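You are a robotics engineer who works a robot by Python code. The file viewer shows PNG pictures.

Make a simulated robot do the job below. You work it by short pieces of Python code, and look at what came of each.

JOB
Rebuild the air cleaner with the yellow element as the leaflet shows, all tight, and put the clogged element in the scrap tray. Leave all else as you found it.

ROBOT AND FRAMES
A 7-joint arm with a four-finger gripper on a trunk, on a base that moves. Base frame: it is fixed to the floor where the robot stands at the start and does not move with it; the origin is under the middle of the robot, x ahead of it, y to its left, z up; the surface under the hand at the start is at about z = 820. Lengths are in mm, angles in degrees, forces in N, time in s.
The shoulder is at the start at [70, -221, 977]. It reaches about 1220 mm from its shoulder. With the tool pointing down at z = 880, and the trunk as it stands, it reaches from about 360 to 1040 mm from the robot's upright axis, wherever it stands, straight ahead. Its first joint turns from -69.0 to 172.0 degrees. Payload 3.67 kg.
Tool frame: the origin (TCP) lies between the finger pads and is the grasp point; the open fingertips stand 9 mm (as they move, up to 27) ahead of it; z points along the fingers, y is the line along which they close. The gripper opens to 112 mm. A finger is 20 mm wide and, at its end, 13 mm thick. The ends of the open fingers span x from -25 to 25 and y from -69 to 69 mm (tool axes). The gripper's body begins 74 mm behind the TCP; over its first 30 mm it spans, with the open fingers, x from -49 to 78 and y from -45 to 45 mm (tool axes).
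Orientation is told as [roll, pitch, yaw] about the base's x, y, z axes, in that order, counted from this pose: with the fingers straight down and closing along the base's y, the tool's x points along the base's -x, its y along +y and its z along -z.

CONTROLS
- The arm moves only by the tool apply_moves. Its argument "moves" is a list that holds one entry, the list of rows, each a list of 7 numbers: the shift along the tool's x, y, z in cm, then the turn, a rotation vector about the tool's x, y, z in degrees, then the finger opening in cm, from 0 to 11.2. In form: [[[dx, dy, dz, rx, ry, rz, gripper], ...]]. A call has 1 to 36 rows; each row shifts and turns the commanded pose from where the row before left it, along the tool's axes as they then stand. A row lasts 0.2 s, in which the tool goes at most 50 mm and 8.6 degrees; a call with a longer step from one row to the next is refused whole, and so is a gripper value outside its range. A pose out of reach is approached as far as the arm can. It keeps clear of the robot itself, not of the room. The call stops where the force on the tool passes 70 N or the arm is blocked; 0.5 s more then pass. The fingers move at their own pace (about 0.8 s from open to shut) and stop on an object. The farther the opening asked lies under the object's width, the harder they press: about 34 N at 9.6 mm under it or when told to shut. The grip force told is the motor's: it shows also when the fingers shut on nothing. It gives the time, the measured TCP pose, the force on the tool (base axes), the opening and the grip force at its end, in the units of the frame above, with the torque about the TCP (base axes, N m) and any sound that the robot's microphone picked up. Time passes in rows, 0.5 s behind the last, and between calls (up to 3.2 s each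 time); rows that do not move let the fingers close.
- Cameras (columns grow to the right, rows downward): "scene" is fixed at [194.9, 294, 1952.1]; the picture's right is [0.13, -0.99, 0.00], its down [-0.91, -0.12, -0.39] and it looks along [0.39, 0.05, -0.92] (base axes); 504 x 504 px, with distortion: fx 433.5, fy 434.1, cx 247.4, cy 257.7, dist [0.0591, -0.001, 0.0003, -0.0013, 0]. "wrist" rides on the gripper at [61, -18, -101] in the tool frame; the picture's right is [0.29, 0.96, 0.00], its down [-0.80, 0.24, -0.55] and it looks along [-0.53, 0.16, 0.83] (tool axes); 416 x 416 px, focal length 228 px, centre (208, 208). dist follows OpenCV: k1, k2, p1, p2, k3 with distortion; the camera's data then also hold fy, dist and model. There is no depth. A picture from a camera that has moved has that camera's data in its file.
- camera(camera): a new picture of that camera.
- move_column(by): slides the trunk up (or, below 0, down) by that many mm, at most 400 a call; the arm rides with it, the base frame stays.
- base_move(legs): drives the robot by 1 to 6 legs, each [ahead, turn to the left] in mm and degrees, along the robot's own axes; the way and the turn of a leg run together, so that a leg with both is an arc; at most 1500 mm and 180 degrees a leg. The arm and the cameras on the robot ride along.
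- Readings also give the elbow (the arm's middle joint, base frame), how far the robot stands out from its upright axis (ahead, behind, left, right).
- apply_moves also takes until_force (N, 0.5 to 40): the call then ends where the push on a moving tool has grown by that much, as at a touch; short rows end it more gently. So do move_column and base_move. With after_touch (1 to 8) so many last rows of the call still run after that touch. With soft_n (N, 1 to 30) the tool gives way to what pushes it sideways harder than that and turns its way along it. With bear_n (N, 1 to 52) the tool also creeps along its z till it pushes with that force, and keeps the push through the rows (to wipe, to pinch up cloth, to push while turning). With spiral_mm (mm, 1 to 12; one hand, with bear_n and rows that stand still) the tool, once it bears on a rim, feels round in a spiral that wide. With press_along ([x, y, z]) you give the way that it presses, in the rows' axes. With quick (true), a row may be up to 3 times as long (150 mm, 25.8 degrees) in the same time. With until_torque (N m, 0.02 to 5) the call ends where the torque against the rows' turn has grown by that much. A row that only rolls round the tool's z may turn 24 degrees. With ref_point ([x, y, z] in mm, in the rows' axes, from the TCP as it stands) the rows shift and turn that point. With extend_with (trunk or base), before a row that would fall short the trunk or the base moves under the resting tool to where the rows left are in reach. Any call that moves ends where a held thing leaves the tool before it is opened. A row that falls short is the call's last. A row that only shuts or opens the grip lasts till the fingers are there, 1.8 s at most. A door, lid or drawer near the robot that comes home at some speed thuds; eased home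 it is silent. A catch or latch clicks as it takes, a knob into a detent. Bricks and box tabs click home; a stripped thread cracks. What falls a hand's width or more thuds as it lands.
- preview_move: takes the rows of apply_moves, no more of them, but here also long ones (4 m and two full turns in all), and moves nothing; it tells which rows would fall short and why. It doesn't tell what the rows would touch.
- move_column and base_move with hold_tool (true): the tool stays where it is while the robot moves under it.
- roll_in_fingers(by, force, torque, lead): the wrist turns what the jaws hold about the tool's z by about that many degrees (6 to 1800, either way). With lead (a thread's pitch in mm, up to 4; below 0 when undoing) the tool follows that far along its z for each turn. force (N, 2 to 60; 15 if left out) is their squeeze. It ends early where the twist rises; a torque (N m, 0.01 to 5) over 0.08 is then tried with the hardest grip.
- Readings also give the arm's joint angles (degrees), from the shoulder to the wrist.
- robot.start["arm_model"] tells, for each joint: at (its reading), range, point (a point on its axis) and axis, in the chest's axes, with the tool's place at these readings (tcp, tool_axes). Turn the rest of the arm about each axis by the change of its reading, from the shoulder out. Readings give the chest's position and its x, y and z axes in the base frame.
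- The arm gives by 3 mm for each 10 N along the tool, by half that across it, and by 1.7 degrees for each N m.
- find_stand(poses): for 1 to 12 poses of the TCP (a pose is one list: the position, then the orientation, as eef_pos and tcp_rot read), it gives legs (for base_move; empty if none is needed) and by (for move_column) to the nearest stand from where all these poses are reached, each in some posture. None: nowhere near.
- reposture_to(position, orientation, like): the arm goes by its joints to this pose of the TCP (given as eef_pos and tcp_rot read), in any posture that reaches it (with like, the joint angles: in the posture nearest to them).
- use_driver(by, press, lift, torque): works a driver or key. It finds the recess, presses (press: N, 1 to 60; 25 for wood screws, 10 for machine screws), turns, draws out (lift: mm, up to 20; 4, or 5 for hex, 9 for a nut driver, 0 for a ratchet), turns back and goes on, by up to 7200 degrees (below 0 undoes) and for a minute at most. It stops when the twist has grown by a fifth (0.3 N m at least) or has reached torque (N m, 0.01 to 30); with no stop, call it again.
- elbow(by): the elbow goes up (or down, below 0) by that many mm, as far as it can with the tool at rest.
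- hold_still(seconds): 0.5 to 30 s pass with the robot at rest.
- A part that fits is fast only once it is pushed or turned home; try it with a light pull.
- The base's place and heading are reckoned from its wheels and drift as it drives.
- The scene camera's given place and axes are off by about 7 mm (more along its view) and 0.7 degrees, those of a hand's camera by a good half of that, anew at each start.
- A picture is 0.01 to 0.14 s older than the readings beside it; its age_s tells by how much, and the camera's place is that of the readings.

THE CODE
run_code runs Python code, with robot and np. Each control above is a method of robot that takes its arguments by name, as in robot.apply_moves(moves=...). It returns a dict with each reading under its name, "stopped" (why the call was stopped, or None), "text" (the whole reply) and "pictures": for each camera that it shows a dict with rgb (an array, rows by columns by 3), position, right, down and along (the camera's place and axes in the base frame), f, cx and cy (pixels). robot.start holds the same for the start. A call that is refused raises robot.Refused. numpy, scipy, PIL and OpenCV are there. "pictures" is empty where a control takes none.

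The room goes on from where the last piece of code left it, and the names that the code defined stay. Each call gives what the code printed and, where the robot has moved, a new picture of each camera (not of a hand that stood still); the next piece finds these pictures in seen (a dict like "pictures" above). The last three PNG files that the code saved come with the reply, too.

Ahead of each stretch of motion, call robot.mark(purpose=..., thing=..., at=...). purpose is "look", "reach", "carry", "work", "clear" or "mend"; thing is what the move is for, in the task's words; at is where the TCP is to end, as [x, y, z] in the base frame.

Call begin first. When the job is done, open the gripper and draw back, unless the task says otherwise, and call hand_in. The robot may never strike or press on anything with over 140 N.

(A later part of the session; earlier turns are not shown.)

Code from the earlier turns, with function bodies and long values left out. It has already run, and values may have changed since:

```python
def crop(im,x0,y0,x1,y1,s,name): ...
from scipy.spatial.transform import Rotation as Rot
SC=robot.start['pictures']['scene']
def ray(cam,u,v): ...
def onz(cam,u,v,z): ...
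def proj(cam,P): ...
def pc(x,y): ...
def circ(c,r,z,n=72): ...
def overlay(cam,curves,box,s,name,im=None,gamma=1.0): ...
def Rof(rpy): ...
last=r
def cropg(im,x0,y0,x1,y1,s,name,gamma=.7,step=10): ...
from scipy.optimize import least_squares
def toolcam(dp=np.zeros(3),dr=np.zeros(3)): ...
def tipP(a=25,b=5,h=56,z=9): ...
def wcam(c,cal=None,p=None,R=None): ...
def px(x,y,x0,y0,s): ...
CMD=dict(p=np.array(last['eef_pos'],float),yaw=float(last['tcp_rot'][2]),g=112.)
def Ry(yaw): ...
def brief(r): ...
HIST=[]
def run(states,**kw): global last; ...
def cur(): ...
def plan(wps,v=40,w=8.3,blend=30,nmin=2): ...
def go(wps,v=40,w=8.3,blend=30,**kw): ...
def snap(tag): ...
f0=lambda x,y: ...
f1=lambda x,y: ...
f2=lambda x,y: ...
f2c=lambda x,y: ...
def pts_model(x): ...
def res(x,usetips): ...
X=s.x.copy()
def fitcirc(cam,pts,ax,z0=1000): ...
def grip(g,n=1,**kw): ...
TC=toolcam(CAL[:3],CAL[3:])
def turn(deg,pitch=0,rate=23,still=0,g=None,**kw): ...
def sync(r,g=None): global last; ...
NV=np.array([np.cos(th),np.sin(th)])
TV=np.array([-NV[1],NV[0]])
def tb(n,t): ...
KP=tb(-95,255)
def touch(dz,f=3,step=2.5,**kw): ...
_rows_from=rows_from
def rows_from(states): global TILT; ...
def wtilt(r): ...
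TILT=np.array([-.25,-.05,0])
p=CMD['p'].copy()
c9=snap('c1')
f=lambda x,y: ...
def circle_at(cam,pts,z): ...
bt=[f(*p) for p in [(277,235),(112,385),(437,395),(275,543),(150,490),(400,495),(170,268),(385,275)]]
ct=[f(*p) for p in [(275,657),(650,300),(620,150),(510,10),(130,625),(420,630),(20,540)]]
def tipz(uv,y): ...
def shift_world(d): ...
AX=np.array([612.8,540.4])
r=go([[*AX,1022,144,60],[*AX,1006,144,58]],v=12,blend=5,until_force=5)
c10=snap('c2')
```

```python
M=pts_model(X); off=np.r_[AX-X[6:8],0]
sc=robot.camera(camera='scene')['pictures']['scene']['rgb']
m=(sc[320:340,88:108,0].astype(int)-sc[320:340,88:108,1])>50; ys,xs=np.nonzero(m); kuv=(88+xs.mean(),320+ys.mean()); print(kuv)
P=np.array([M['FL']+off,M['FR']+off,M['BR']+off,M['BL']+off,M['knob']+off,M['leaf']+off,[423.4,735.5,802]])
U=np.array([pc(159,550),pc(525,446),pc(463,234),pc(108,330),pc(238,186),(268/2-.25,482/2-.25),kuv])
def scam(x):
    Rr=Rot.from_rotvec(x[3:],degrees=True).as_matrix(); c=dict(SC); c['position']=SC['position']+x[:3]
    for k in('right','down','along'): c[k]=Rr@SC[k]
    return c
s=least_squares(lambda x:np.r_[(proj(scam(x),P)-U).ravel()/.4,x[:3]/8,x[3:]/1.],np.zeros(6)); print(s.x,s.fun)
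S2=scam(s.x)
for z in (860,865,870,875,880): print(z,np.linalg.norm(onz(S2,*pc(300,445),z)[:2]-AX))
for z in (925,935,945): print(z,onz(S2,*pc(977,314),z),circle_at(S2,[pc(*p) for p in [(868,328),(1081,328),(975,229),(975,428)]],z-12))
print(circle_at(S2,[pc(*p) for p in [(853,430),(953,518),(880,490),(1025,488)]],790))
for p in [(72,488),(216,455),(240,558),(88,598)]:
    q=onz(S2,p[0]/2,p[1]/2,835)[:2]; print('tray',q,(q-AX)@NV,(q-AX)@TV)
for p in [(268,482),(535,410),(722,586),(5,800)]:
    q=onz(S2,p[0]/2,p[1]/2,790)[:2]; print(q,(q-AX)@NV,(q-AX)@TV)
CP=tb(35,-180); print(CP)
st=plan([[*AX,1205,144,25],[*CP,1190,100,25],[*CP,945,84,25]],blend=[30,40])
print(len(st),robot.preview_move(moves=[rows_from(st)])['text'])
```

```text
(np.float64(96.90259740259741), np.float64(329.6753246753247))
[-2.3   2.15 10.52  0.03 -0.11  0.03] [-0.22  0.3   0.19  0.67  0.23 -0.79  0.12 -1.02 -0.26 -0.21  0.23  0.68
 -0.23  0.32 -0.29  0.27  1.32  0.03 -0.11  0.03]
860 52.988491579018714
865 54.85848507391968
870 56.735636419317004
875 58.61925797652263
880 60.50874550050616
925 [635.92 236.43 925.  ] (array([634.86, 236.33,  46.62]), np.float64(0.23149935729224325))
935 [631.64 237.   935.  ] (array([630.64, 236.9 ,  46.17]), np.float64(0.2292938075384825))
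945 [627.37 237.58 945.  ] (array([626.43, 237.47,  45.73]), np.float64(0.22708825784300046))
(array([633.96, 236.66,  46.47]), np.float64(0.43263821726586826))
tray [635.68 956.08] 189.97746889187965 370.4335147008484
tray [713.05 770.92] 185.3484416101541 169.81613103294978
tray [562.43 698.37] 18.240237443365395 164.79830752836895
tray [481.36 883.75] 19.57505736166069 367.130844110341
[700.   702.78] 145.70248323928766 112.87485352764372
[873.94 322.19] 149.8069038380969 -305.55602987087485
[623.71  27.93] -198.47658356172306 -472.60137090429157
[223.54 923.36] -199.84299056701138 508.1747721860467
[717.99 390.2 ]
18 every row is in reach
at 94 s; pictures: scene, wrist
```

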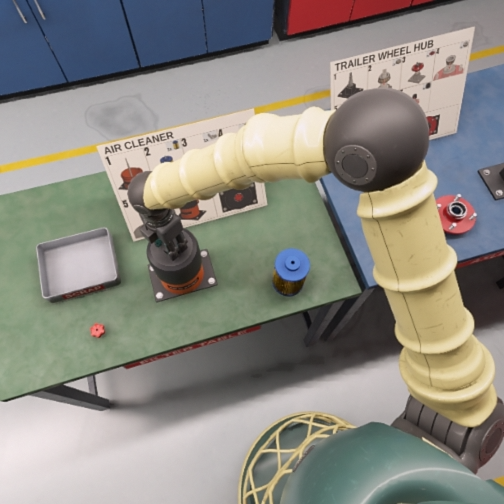

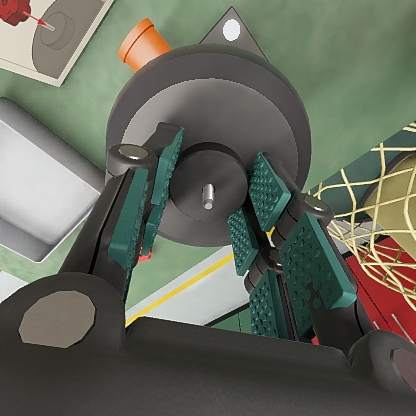

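```python
robot.mark(purpose='carry',thing='cover',at=[*CP,914])
s0=cur(); pre=[s0+np.array([0,0,d,0,0]) for d in (2,6,13,23)]
save=dict(p=CMD['p'].copy()); CMD['p']=pre[-1][:3].copy()
st=plan([[*AX,1195,144,25],[*tb(24,-125),1185,118,25],[*CP,1085,98,25],[*CP,934,84,25]],blend=[30,45,50],v=36); CMD['p']=save['p']
r=run(pre+st)
c11=snap('c3')
if not r['stopped'] and r['opening']>38:
    r=touch(-34,3)
c12=snap('c4'); cropg(c12['rgb'],140,110,310,280,5,'b.png',gamma=.6); cropg(c12['scene'],140,215,230,305,10,'a.png',gamma=.8)
```

```text
t 98.5 pos [718.0, 388.5, 933.1] rot [-0.1, 0.2, 83.8] F [-0.4, -0.7, -2.4] T [0.02, -0.02, 0.03] open 41.3 gf 33.4 j [143.4, 8.4, -3.5, 112.2, -9.4, -31.0, -30.9] stop None
    {"joints allow a turn about the tool's z of": [130.0, -190.0]}
    cmd [717.99, 390.2, 934.0] 84.0 25.0 trunk [-605.0, 235.0]
t 101.7 pos [717.0, 391.0, 905.4] rot [-0.1, 0.2, 83.9] F [-0.1, -1.2, -1.9] T [0.01, 0.0, 0.02] open 41.3 gf 33.7 j [140.8, 8.5, -3.4, 112.0, -9.5, -28.7, -30.7] stop stopped in row 14: the force on the tool changed by as much as was asked; the commanded pose now lies on the row's line, as far along as the tool got
    {"joints allow a turn about the tool's z of": [140.0, -190.0], 'stopped in row 14': "the force on the tool changed by as much as was asked; the commanded pose now lies on the row's line, as far along as the tool got"}
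    cmd [717.0, 391.0, 905.4] 83.9 25.0 trunk [-605.0, 235.0]
at 102 s; pictures: scene, wrist, b.png, a.png
```

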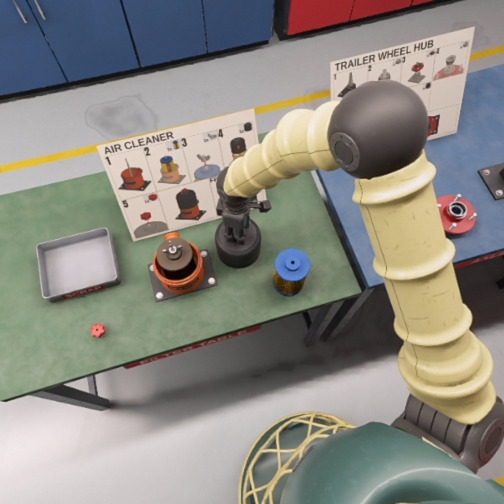

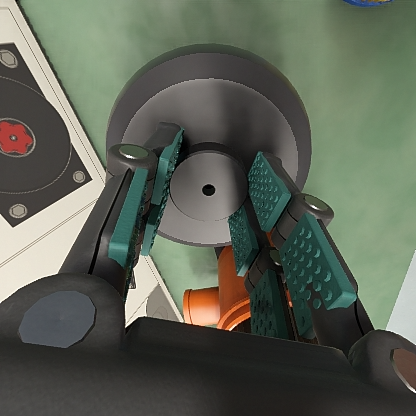

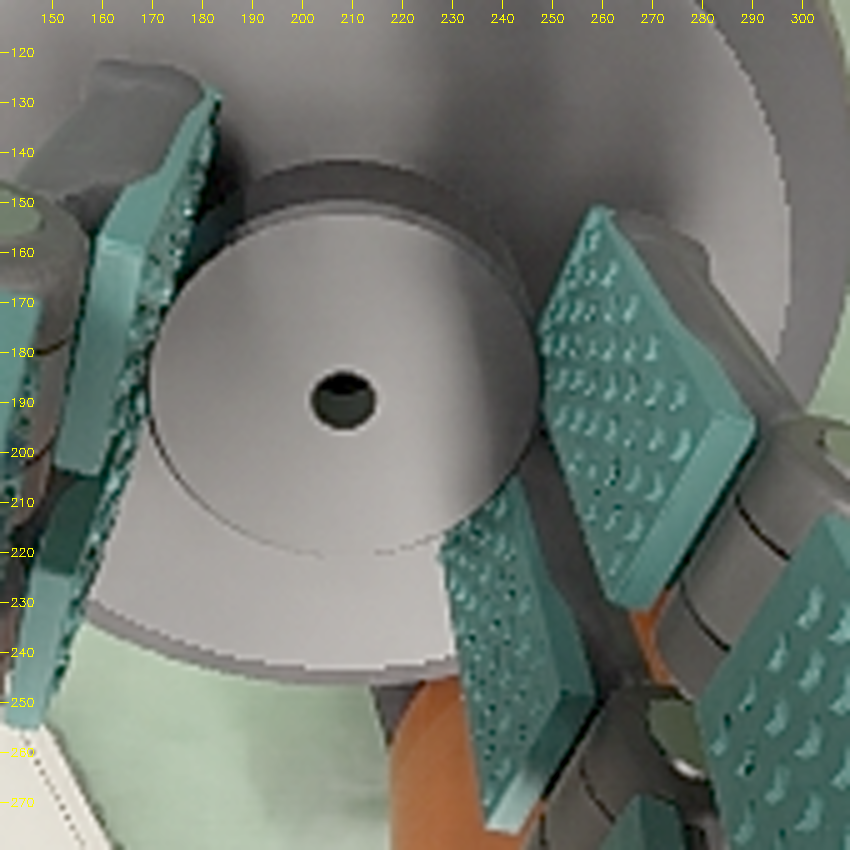

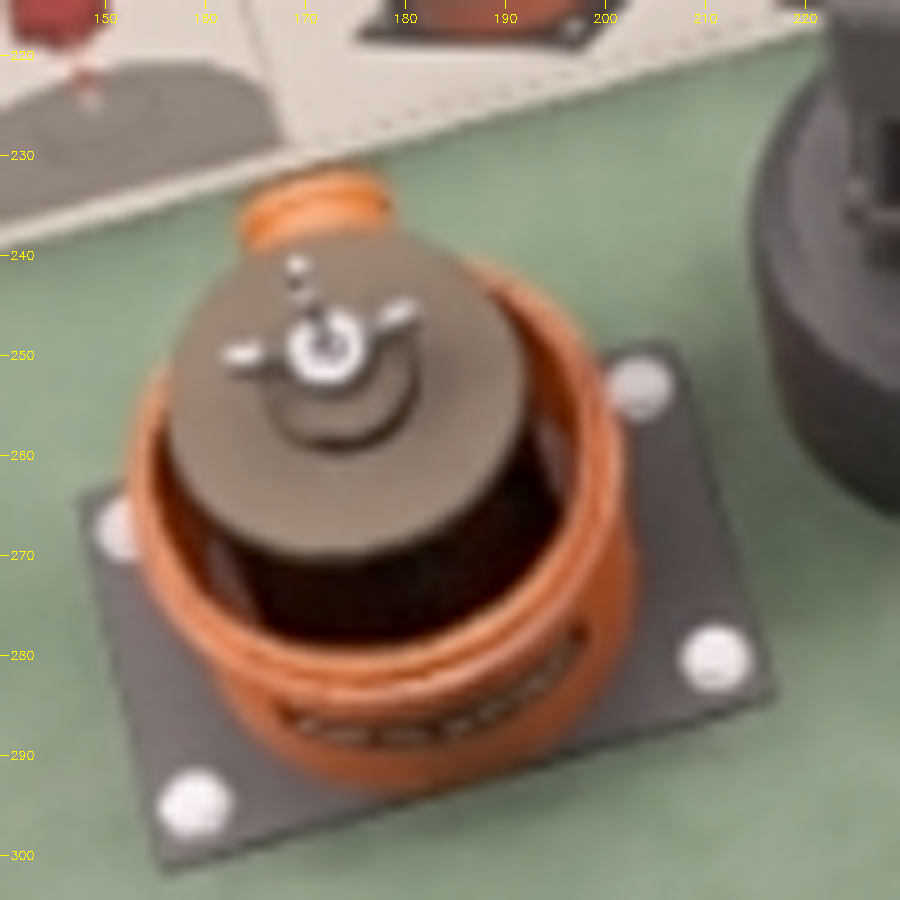

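```python
COVER=dict(p=np.array([717.5,390.3,905.2]),yaw=84.)
g=lambda x,y:px(x,y,140,215,10)
def zonaxis(cam,uv,ax):
    s=least_squares(lambda z:proj(cam,[*ax,z[0]])[0]-uv,[950]); return s.x[0],s.fun
print('stud top',zonaxis(S2,g(297,265),AX),'hub top',zonaxis(S2,g(326,347),AX),'boss',zonaxis(S2,g(338,372),AX),'cap',zonaxis(S2,g(347,388),AX))
for z in (960,965,970):
    a=onz(S2,*g(222,356),z);b=onz(S2,*g(417,308),z); print(z,a,b,(a+b)/2,np.linalg.norm(a-b),np.degrees(np.arctan2(*(a-b)[1::-1])))
```

```text
stud top (np.float64(1016.9196626822903), array([ 0.1 , -0.04])) hub top (np.float64(969.5756797158521), array([ 0.34, -0.13])) boss (np.float64(953.6767867374627), array([ 0.14, -0.05])) cap (np.float64(942.9916971685752), array([-0.11,  0.04]))
960 [610.49 569.   960.  ] [629.97 522.83 960.  ] [620.23 545.91 960.  ] 50.10799798393343 112.87551691453031
965 [608.4  567.64 965.  ] [627.78 521.7  965.  ] [618.09 544.67 965.  ] 49.85811319931546 112.87551691453022
970 [606.32 566.28 970.  ] [625.6  520.57 970.  ] [615.96 543.42 970.  ] 49.608228414697685 112.87551691453032
at 102 s; pictures: none, as the robot has not moved
```

```python
robot.mark(purpose='clear',thing='cover',at=[*CP,960])
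grip(60)
robot.mark(purpose='reach',thing='wing nut',at=[*AX,975])
CMD['p'][:2]=COVER['p'][:2]; p=CMD['p'].copy()
r=go([[p[0],p[1],985,58,60],[*tb(18,-90),1062,8,54],[*AX,1058,-42,48],[*AX,1003,-67,46]],blend=[40,50,22])
c13=snap('w1'); cropg(c13['rgb'],150,100,270,240,7,'b.png',gamma=.8)
```

```text
t 102.2 pos [718.2, 390.5, 904.8] rot [0.0, 0.2, 83.9] F [0.2, 0.4, -0.6] T [-0.01, -0.01, 0.02] open 59.5 gf 0.0 j [140.7, 8.6, -3.4, 111.9, -9.5, -28.7, -30.8] stop None
    {'mean force': [0.31, 0.1, -0.84], "joints allow a turn about the tool's z of": [140.0, -190.0]}
    cmd [717.0, 391.0, 905.4] 83.9 60.0 trunk [-605.0, 235.0]
t 107.4 pos [613.7, 540.1, 1002.2] rot [0.0, 0.2, -67.0] F [0.0, -0.3, 0.5] T [0.01, -0.02, 0.01] open 47.7 gf 0.0 j [145.2, -12.4, -0.8, 103.2, 16.0, -42.7, 114.4] stop None
    {"joints allow a turn about the tool's z of": [0.0, -350.0]}
    cmd [612.8, 540.4, 1003.0] -67.0 46.0 trunk [-605.0, 235.0]
at 107 s; pictures: scene, wrist, b.png
```

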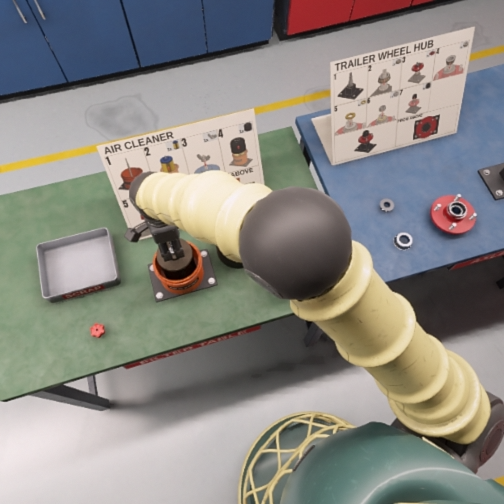

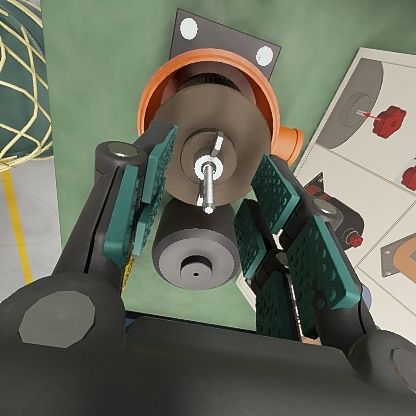

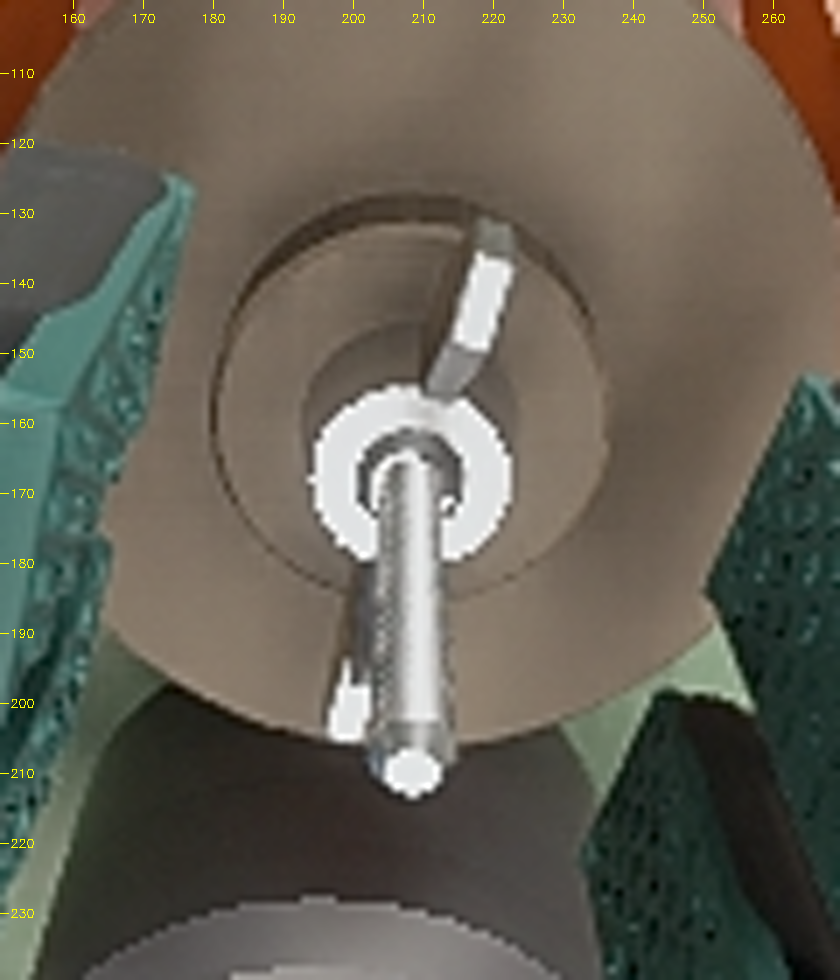

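```python
f=lambda x,y:px(x,y,150,100,7)
Z=1002.6
print('stud top',onz(TC,*f(413,772),Z-1016.5),zonaxis(TC,f(413,772),(0,0)))
def zax(uv,ax=(0,0)):
    s=least_squares(lambda z:proj(TC,[*ax,z[0]])[0]-uv,[20.]); return s.x[0],s.fun
print('stud',zax(f(413,772)))
hub=[f(*p) for p in [(412,384),(311,478),(513,478),(345,550),(480,548)]]
for z in (30,33,36): print('hub',z,circle_at(TC,hub,z))
print('hole',circle_at(TC,[f(*p) for p in [(411,429),(358,480),(463,480)]],33))
boss=[f(*p) for p in [(410,222),(217,410),(609,415),(300,575),(520,578)]]
for z in (46,49,52): print('boss',z,circle_at(TC,boss,z),circle_at(TC,[f(*p) for p in [(410,321),(301,420),(519,420)]],z))
for z in (58,61,64): print('bossbase',onz(TC,*f(410,192),z))
for z in (22,25,28): print('wing',z,onz(TC,*f(494,254),z),onz(TC,*f(470,350),z),onz(TC,*f(346,740),z))
```

```text
stud top [  1.13  -0.16 -13.9 ] (np.float64(-12.259353030364732), array([-0.39,  0.  ]))
stud (np.float64(-12.259353030364732), array([-0.39,  0.  ]))
hub 30 (array([ 2.24, -0.46,  9.01]), np.float64(0.059051905587773845))
hub 33 (array([ 0.96, -0.06,  9.21]), np.float64(0.060400077214533))
hub 36 (array([-0.32,  0.34,  9.42]), np.float64(0.06174824799200351))
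hole (array([ 1.22, -0.26,  4.77]), np.float64(3.9968028886505635e-14))
boss 46 (array([ 0.74,  0.15, 19.51]), np.float64(0.4109109048263804)) (array([ 0.77, -0.15, 10.64]), np.float64(8.15525424968655e-12))
boss 49 (array([-0.43,  0.52, 19.91]), np.float64(0.41927380665407554)) (array([-0.4 ,  0.21, 10.86]), np.float64(6.80699940858176e-12))
boss 52 (array([-1.61,  0.89, 20.3 ]), np.float64(0.42763671427513117)) (array([-1.57,  0.58, 11.08]), np.float64(7.73248132190929e-12))
bossbase [19.29 -5.81 58.  ]
bossbase [18.55 -5.58 61.  ]
bossbase [17.81 -5.35 64.  ]
wing 22 [25.56 -1.05 22.  ] [17.81 -0.44 22.  ] [-20.73   0.23  22.  ]
wing 25 [24.76 -0.64 25.  ] [16.83 -0.01 25.  ] [-22.65   0.67  25.  ]
wing 28 [23.96 -0.22 28.  ] [15.84  0.42 28.  ] [-24.58   1.12  28.  ]
at 107 s; pictures: none, as the robot has not moved
```

```python
robot.mark(purpose='reach',thing='wing nut',at=[*AX,977.5])
r=go([[*AX,977.5,-67.5,34]],v=12)
grip(6,2); c14=snap('w2')
robot.mark(purpose='work',thing='wing nut',at=[*AX,984])
PROF=np.cumsum([13,22,23.5,23.5,23.5,23.5,22,18,11])/180
def sweep(s,dyaw,dz): return [s+np.array([0,0,dz*u,dyaw*u,0]) for u in PROF]
st=sweep(cur(),180,.625+.9); r=run(st+[st[-1]]*2); c15=snap('w3')
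cropg(c14['rgb'],150,110,270,250,7,'a.png',gamma=.8);cropg(c15['rgb'],150,110,270,250,7,'b.png',gamma=.8)
NST=1
```

```text
t 108.7 pos [613.3, 541.0, 978.4] rot [-0.2, 0.1, -67.6] F [-0.2, -0.5, 0.9] T [0.01, 0.01, 0.01] open 36.1 gf 0.0 j [143.1, -12.6, -1.0, 103.2, 16.7, -40.7, 114.5] stop None
    {"joints allow a turn about the tool's z of": [10.0, -350.0]}
    cmd [612.8, 540.4, 977.5] -67.5 34.0 trunk [-605.0, 235.0]
t 109.4 pos [613.4, 539.9, 976.8] rot [-0.3, 0.0, -67.5] F [-2.7, -2.6, -0.2] T [-0.1, 0.07, 0.04] open 16.5 gf 33.8 j [143.1, -12.5, -1.0, 103.2, 16.6, -40.8, 114.4] stop None
    {'mean force': [-1.19, -1.5, 0.51], "joints allow a turn about the tool's z of": [10.0, -350.0]}
    cmd [612.8, 540.4, 977.5] -67.5 6.0 trunk [-605.0, 235.0]
t 111.7 pos [615.0, 540.5, 979.7] rot [0.2, 0.0, 113.0] F [-2.2, -5.6, 0.9] T [-0.07, 0.04, -0.02] open 16.2 gf 32.0 j [134.8, 20.3, 30.4, 103.2, -46.7, -51.3, -16.2] stop None
    {'mean force': [-2.57, -3.59, 0.13], "joints allow a turn about the tool's z of": [190.0, -170.0]}
    cmd [612.8, 540.4, 979.02] 112.5 6.0 trunk [-605.0, 235.0]
at 112 s; pictures: scene, wrist, a.png, b.png
```

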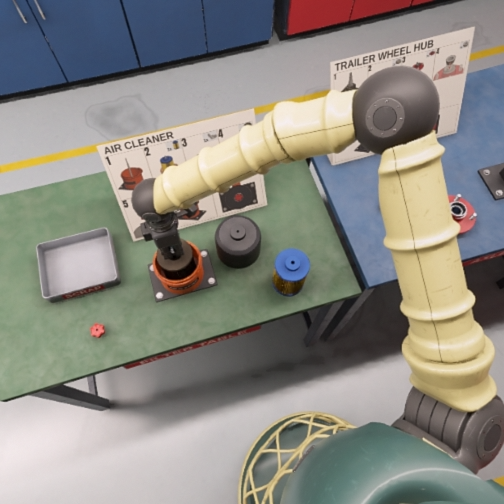

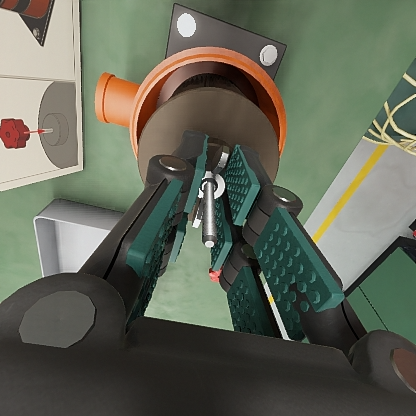

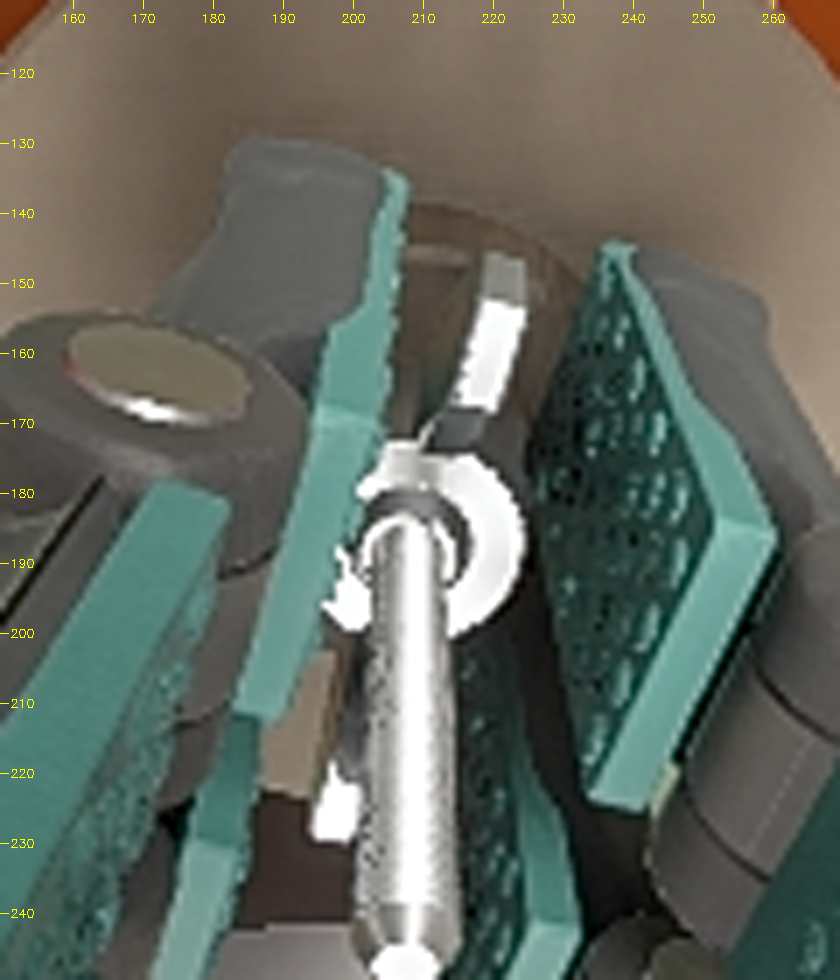

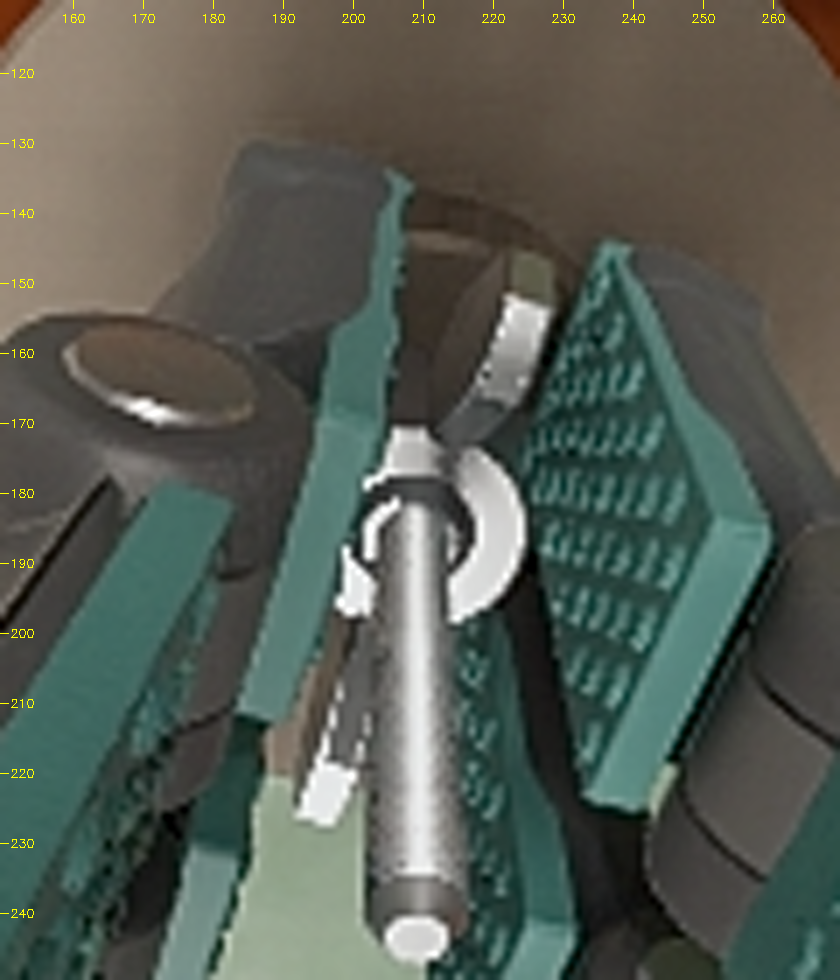

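```python
AXC=AX+[-.35,-.5]
def ust(z0,y0=-68.,pitch=1.25,pull=1.5):
    s=cur(); s[4]=57; st=[s.copy()]
    e=np.array([*AXC,z0,y0,57]); st+=[s+(e-s)*u for u in PROF]
    e=e.copy(); e[4]=0; st+=[e]
    st+=sweep(e,180,pitch/2); q=st[-1]+np.array([0,0,pull,0,0]); st+=[q]*4
    return run(st)
r=ust(977.5+.625*NST,y0=-71); NST+=1; c16=snap('w4'); cropg(c16['rgb'],150,110,270,250,7,'b.png',gamma=.8)
```

```text
t 118.8 pos [612.8, 541.2, 980.8] rot [0.0, 0.2, 109.2] F [2.3, 0.6, -1.2] T [0.01, -0.02, 0.06] open 15.3 gf 33.7 j [135.3, 19.7, 29.8, 103.3, -46.0, -50.8, -12.9] stop None
    {'mean force': [1.79, 0.66, -1.75], "joints allow a turn about the tool's z of": [180.0, -170.0]}
    cmd [612.45, 539.9, 980.25] 109.0 0.0 trunk [-605.0, 235.0]
at 119 s; pictures: scene, wrist, b.png
```

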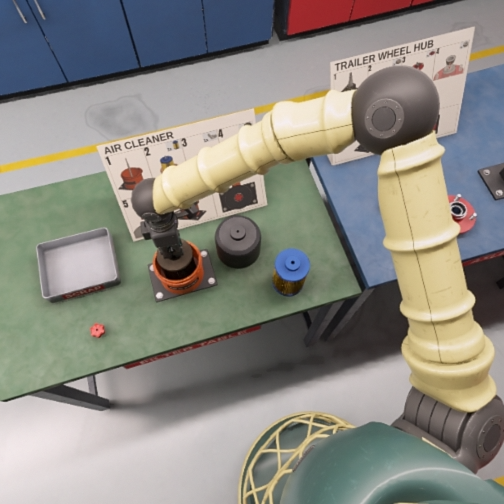

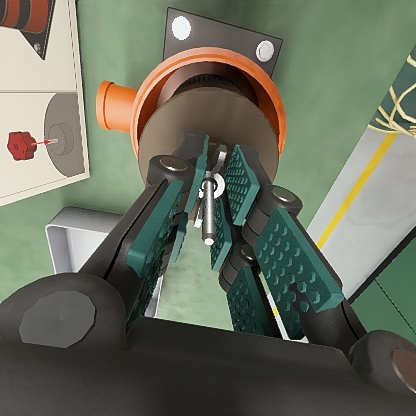

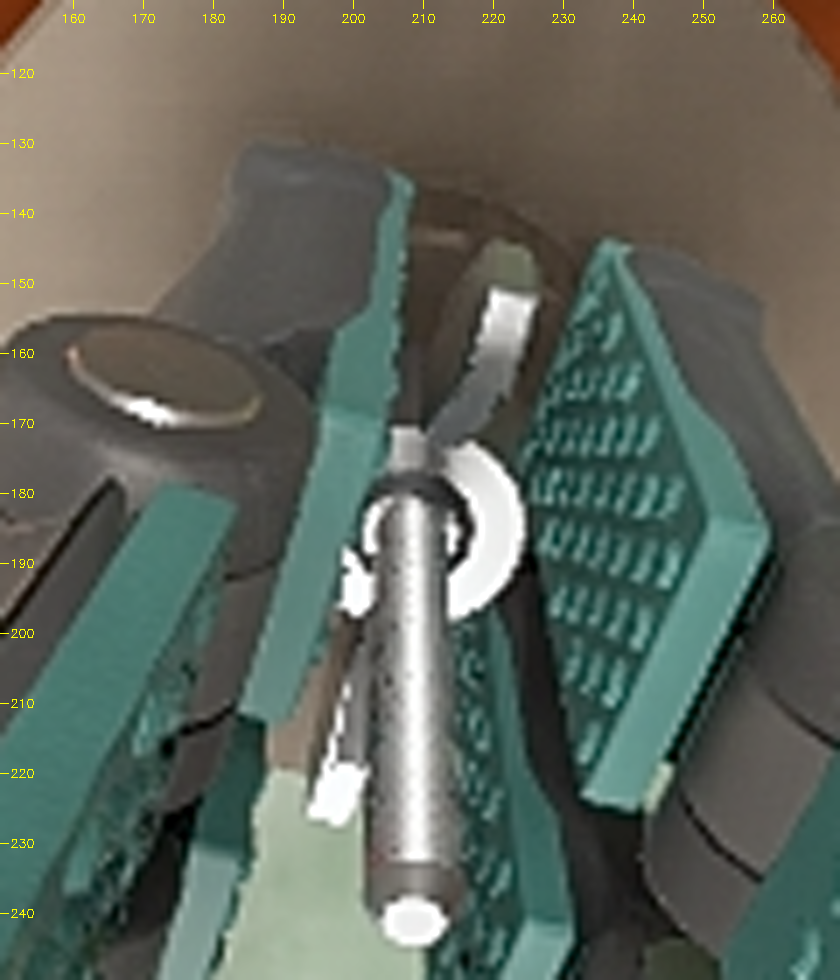

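```python
AXC=AX+[-.15,-.35]
tiles=[]
for i in range(7):
    r=ust(977.4+.625*NST,y0=-72,pull=2); NST+=1; c=snap('wu%d'%NST); tiles.append(c['rgb'][130:250,180:240])
    if r['stopped'] or r['mean force'][2]>-.9: break
print(NST); crop(np.hstack(tiles),0,0,60*len(tiles),120,4,'b.png')
```

```text
t 125.0 pos [614.3, 540.2, 979.7] rot [0.1, -0.1, 108.0] F [-1.5, 0.1, -4.8] T [0.01, 0.0, -0.01] open 16.1 gf 33.9 j [135.4, 19.5, 29.5, 103.4, -45.7, -50.5, -11.9] stop None
    {'mean force': [-2.18, 0.08, -4.49], "joints allow a turn about the tool's z of": [180.0, -170.0]}
    cmd [612.65, 540.05, 981.28] 108.0 0.0 trunk [-605.0, 235.0]
t 131.7 pos [614.2, 540.2, 980.2] rot [-0.1, 0.0, 108.0] F [1.1, 1.8, -4.2] T [0.06, -0.04, 0.05] open 16.1 gf 33.8 j [135.6, 19.3, 29.2, 103.5, -45.6, -50.2, -11.9] stop None
    {'mean force': [0.64, 1.5, -4.13], "joints allow a turn about the tool's z of": [180.0, -170.0]}
    cmd [612.65, 540.05, 981.9] 108.0 0.0 trunk [-605.0, 235.0]
t 138.5 pos [613.5, 541.3, 982.9] rot [-0.2, 0.2, 108.0] F [0.9, 1.4, -1.9] T [0.02, -0.04, 0.01] open 15.2 gf 33.6 j [135.6, 19.3, 29.5, 103.4, -45.9, -50.7, -11.7] stop None
    {'mean force': [0.98, 1.39, -2.03], "joints allow a turn about the tool's z of": [180.0, -170.0]}
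    cmd [612.65, 540.05, 982.52] 108.0 0.0 trunk [-605.0, 235.0]
t 144.7 pos [613.6, 541.2, 983.1] rot [-0.1, 0.0, 108.3] F [0.1, 3.6, -3.8] T [0.08, -0.02, -0.02] open 15.7 gf 33.9 j [135.8, 19.4, 29.3, 103.6, -45.7, -50.3, -12.1] stop None
    {'mean force': [1.09, 3.95, -3.78], "joints allow a turn about the tool's z of": [180.0, -170.0]}
    cmd [612.65, 540.05, 983.15] 108.0 0.0 trunk [-605.0, 235.0]
t 151.5 pos [612.7, 540.7, 984.0] rot [0.0, 0.1, 108.2] F [0.2, -0.7, 0.0] T [0.0, -0.03, 0.01] open 16.3 gf 33.6 j [135.8, 19.3, 29.3, 103.5, -45.4, -50.5, -12.2] stop None
    {'mean force': [-0.13, 0.39, -0.2], "joints allow a turn about the tool's z of": [180.0, -170.0]}
    cmd [612.65, 540.05, 983.78] 108.0 0.0 trunk [-605.0, 235.0]
7
at 152 s; pictures: scene, wrist, b.png
```

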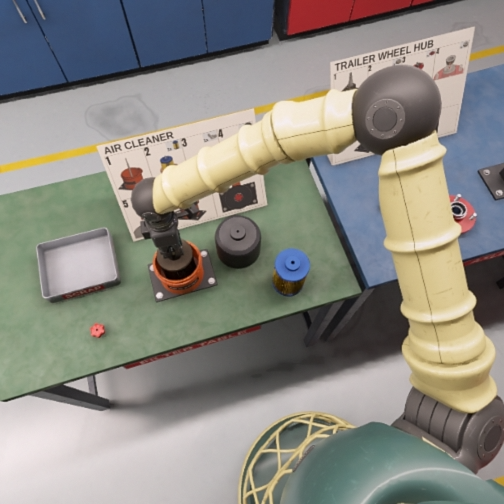

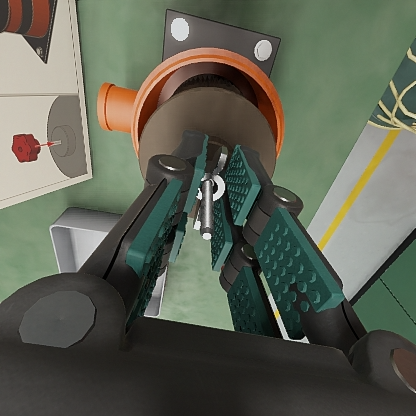

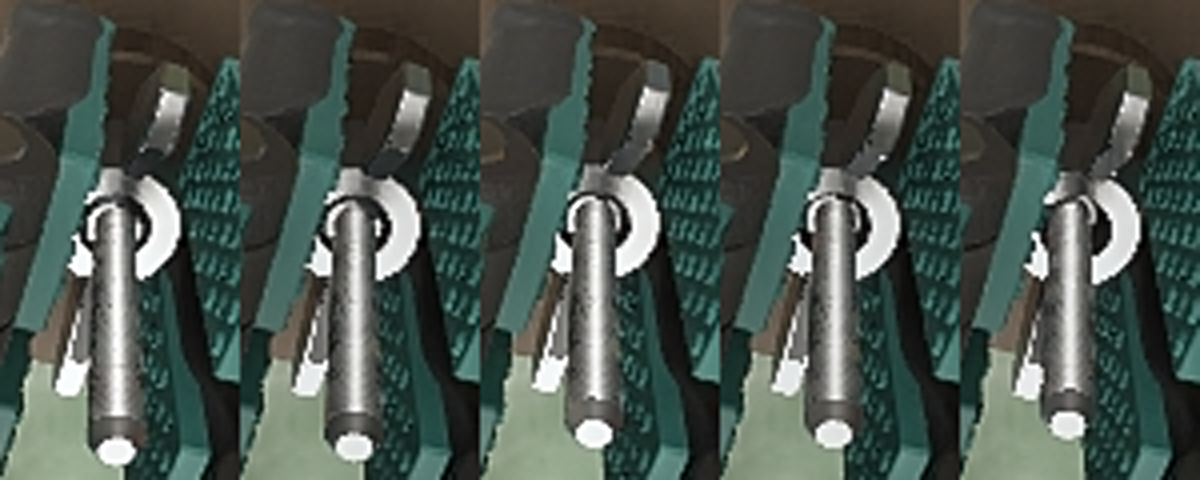

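```python
NP_=tb(-105,165); print(NP_)
robot.mark(purpose='carry',thing='wing nut',at=[*NP_,813])
r=touch(14,4,step=4)
if not r['stopped']:
    r=go([[*AXC,1085,108,0],[*tb(-60,95),1075,110,0],[*NP_,960,113,0],[*NP_,824,114,0]],blend=[25,45,50],v=32)
    c=snap('wn1')
    if not r['stopped'] and r['opening']>13: r=touch(-22,2,step=2)
c17=snap('wn2'); cropg(c17['rgb'],150,110,270,250,7,'b.png',gamma=.8); cropg(c17['scene'],60,200,260,360,5,'a.png',gamma=.8)
```

```text
[449.77 648.43]
t 152.9 pos [614.7, 541.0, 999.0] rot [-0.1, 0.0, 108.1] F [-0.1, 0.9, -0.9] T [-0.01, -0.01, 0.02] open 16.3 gf 33.9 j [136.8, 19.5, 29.6, 103.1, -44.6, -51.8, -12.8] stop None
    {"joints allow a turn about the tool's z of": [180.0, -170.0]}
    cmd [612.65, 540.05, 997.78] 108.0 0.0 trunk [-605.0, 235.0]
t 156.8 pos [448.4, 648.1, 824.5] rot [0.2, 0.1, 113.8] F [-0.8, 1.1, -0.2] T [-0.02, 0.01, 0.0] open 16.3 gf 34.0 j [121.1, -0.6, 32.7, 95.7, -45.9, -39.8, -3.7] stop None
    {"joints allow a turn about the tool's z of": [120.0, -180.0]}
    cmd [449.77, 648.43, 824.0] 114.0 0.0 trunk [-605.0, 235.0]
t 159.2 pos [449.6, 648.9, 807.6] rot [0.2, 0.1, 113.8] F [-0.3, 0.4, 0.0] T [0.05, 0.01, 0.01] open 16.3 gf 33.7 j [120.0, -1.1, 32.1, 95.2, -46.1, -38.8, -3.6] stop stopped in row 10: the force on the tool changed by as much as was asked; the commanded pose now lies on the row's line, as far along as the tool got
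    {"joints allow a turn about the tool's z of": [120.0, -180.0], 'stopped in row 10': "the force on the tool changed by as much as was asked; the commanded pose now lies on the row's line, as far along as the tool got"}
    cmd [449.6, 648.9, 807.6] 113.8 0.0 trunk [-606.0, 234.0]
at 159 s; pictures: scene, wrist, b.png, a.png
```

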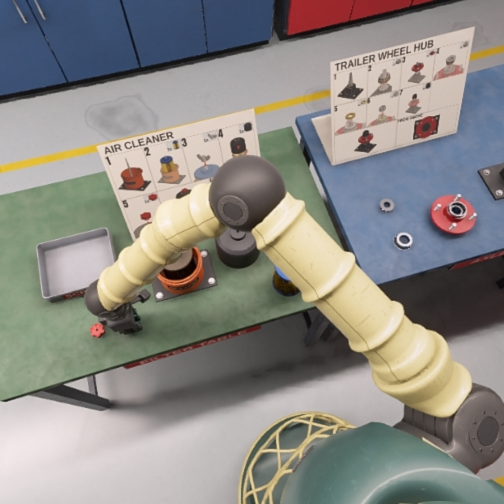

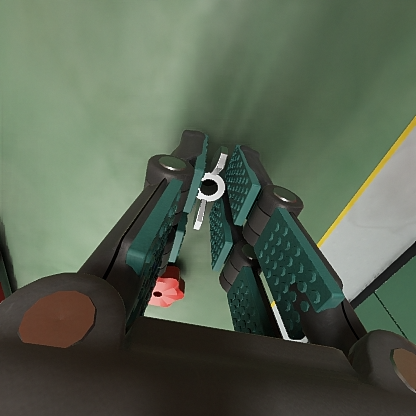

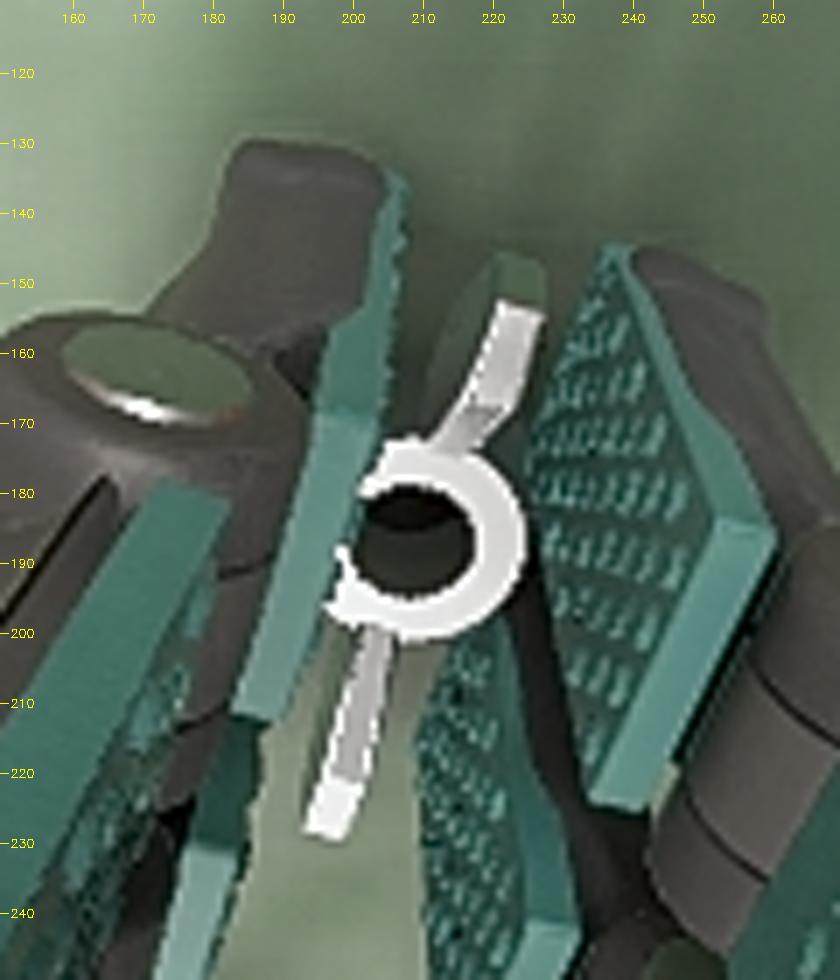

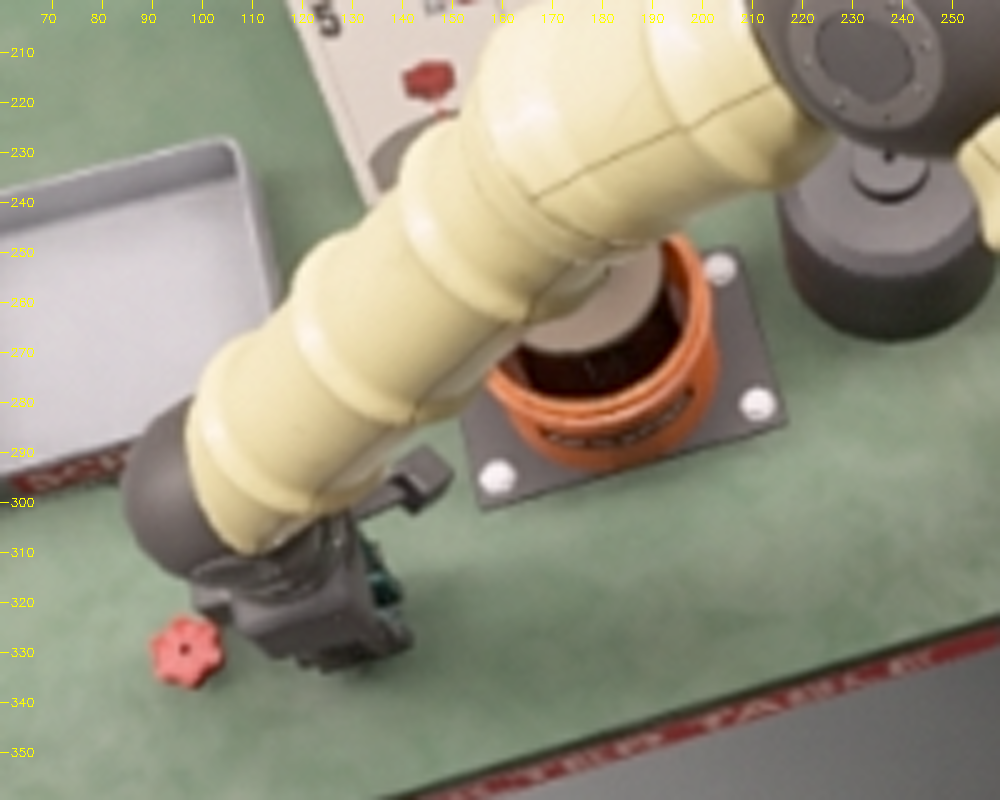

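```python
NUT=dict(p=np.array([449.5,648.6,807.6]),yaw=113.9)
robot.mark(purpose='clear',thing='wing nut',at=[*NP_,900])
grip(36)
robot.mark(purpose='reach',thing='clogged element',at=[*AX,965])
p=CMD['p'].copy(); AX=np.array([613.2,540.6])
r=go([[p[0],p[1],965,112,44],[*tb(-55,88),1062,100,52],[*AX,1060,90,56],[*AX,985,88,56]],blend=[50,45,22])
c18=snap('e1'); cropg(c18['rgb'],130,80,290,250,6,'b.png',gamma=.8)
```

```text
t 159.8 pos [449.8, 648.9, 807.3] rot [0.2, 0.1, 113.8] F [-0.1, 0.5, 0.1] T [-0.02, 0.03, -0.02] open 36.4 gf 0.0 j [119.9, -1.1, 32.1, 95.2, -46.1, -38.8, -3.6] stop None
    {'mean force': [0.2, -0.18, 0.06], "joints allow a turn about the tool's z of": [120.0, -180.0]}
    cmd [449.6, 648.9, 807.6] 113.8 36.0 trunk [-606.0, 234.0]
t 163.2 pos [613.9, 540.4, 986.6] rot [0.0, 0.2, 88.2] F [-0.2, 0.4, 0.2] T [-0.02, -0.02, 0.0] open 56.0 gf 0.1 j [137.8, 15.7, 25.2, 103.2, -39.1, -48.0, 3.1] stop None
    {"joints allow a turn about the tool's z of": [160.0, -190.0]}
    cmd [613.2, 540.6, 985.0] 88.0 56.0 trunk [-606.0, 234.0]
at 163 s; pictures: scene, wrist, b.png
```

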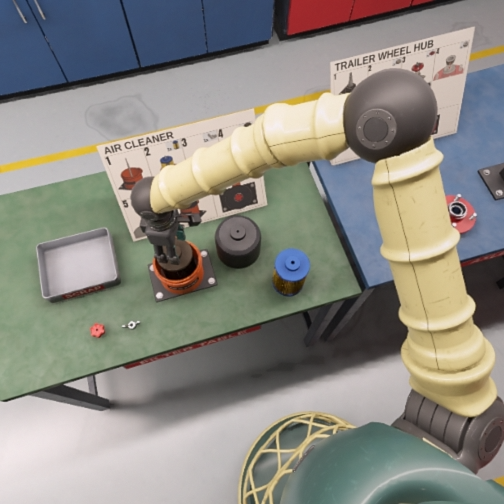

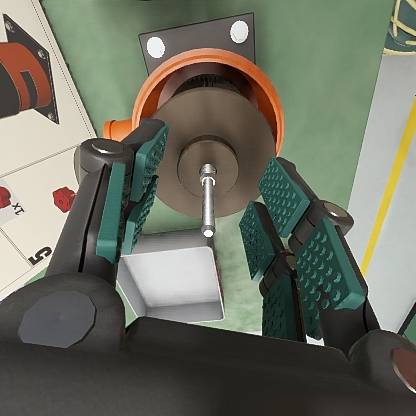

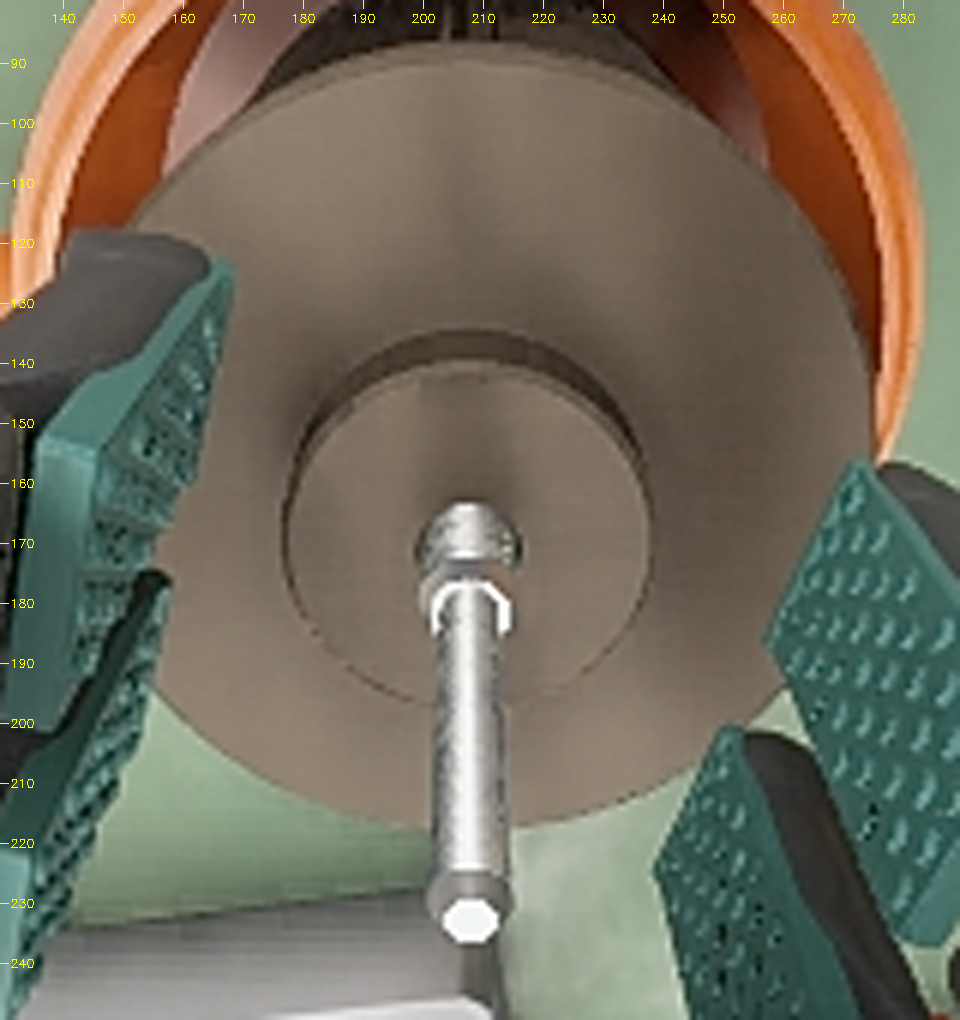

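```python
f=lambda x,y:px(x,y,130,80,6)
print('stud',zax(f(470,920)),'hole',zax(f(469,549)))
zb=zax(f(469,549))[0]
cb=circle_at(TC,[f(*p) for p in [(468,361),(283,535),(655,535),(370,690),(570,688)]],zb); print(cb)
for z in (38,41,44): print(z,np.linalg.norm(onz(TC,*f(468,327),z)[:2]-cb[0][:2]),circle_at(TC,[f(*p) for p in [(468,58),(874,420),(400,825),(650,795),(200,735),(180,170),(760,170)]],z))
robot.mark(purpose='reach',thing='clogged element',at=[*AX,965])
r=go([[*AX,964.5,88,52]],v=10,until_force=5)
if not r['stopped']: grip(20,2)
c19=snap('e2'); cropg(c19['rgb'],130,100,290,280,6,'b.png',gamma=.8)
TP=tb(95,255)
st=plan([[*AX,1225,88,20],[*tb(55,150),1215,78,20],[*TP,1110,70,20],[*TP,965,66,20]],blend=[30,45,50],v=36)
print(TP,len(st),robot.preview_move(moves=[rows_from(st)])['text'])
```

```text
stud (np.float64(-29.070381021801474), array([ 0.34, -0.  ])) hole (np.float64(31.007729612453225), array([ 0.3, -0. ]))
(array([-0.46, -0.08, 19.89]), np.float64(0.3762027881696355))
38 21.521674002349894 (array([ 1.5 , -0.59, 43.78]), np.float64(0.3929858581088794))
41 20.66135215754431 (array([ 0.28, -0.21, 44.72]), np.float64(0.4014429200998819))
44 19.80103127024424 (array([-0.94,  0.16, 45.66]), np.float64(0.4098999897428044))
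t 164.6 pos [613.4, 541.1, 966.5] rot [0.0, 0.2, 88.2] F [-0.5, 0.1, 0.8] T [0.0, 0.01, -0.02] open 53.2 gf 0.1 j [136.5, 15.2, 24.6, 103.4, -39.5, -46.2, 3.4] stop None
    {"joints allow a turn about the tool's z of": [160.0, -190.0]}
    cmd [613.2, 540.6, 964.5] 88.0 52.0 trunk [-606.0, 234.0]
t 165.3 pos [613.7, 541.1, 966.4] rot [0.0, 0.2, 88.2] F [-0.3, 0.5, 0.0] T [-0.02, -0.08, -0.02] open 36.9 gf 34.1 j [136.5, 15.2, 24.6, 103.4, -39.5, -46.2, 3.4] stop None
    {'mean force': [-0.16, 0.32, 0.15], "joints allow a turn about the tool's z of": [160.0, -190.0]}
    cmd [613.2, 540.6, 964.5] 88.0 20.0 trunk [-606.0, 234.0]
[596.27 812.19] 22 every row is in reach
at 165 s; pictures: scene, wrist, b.png
```

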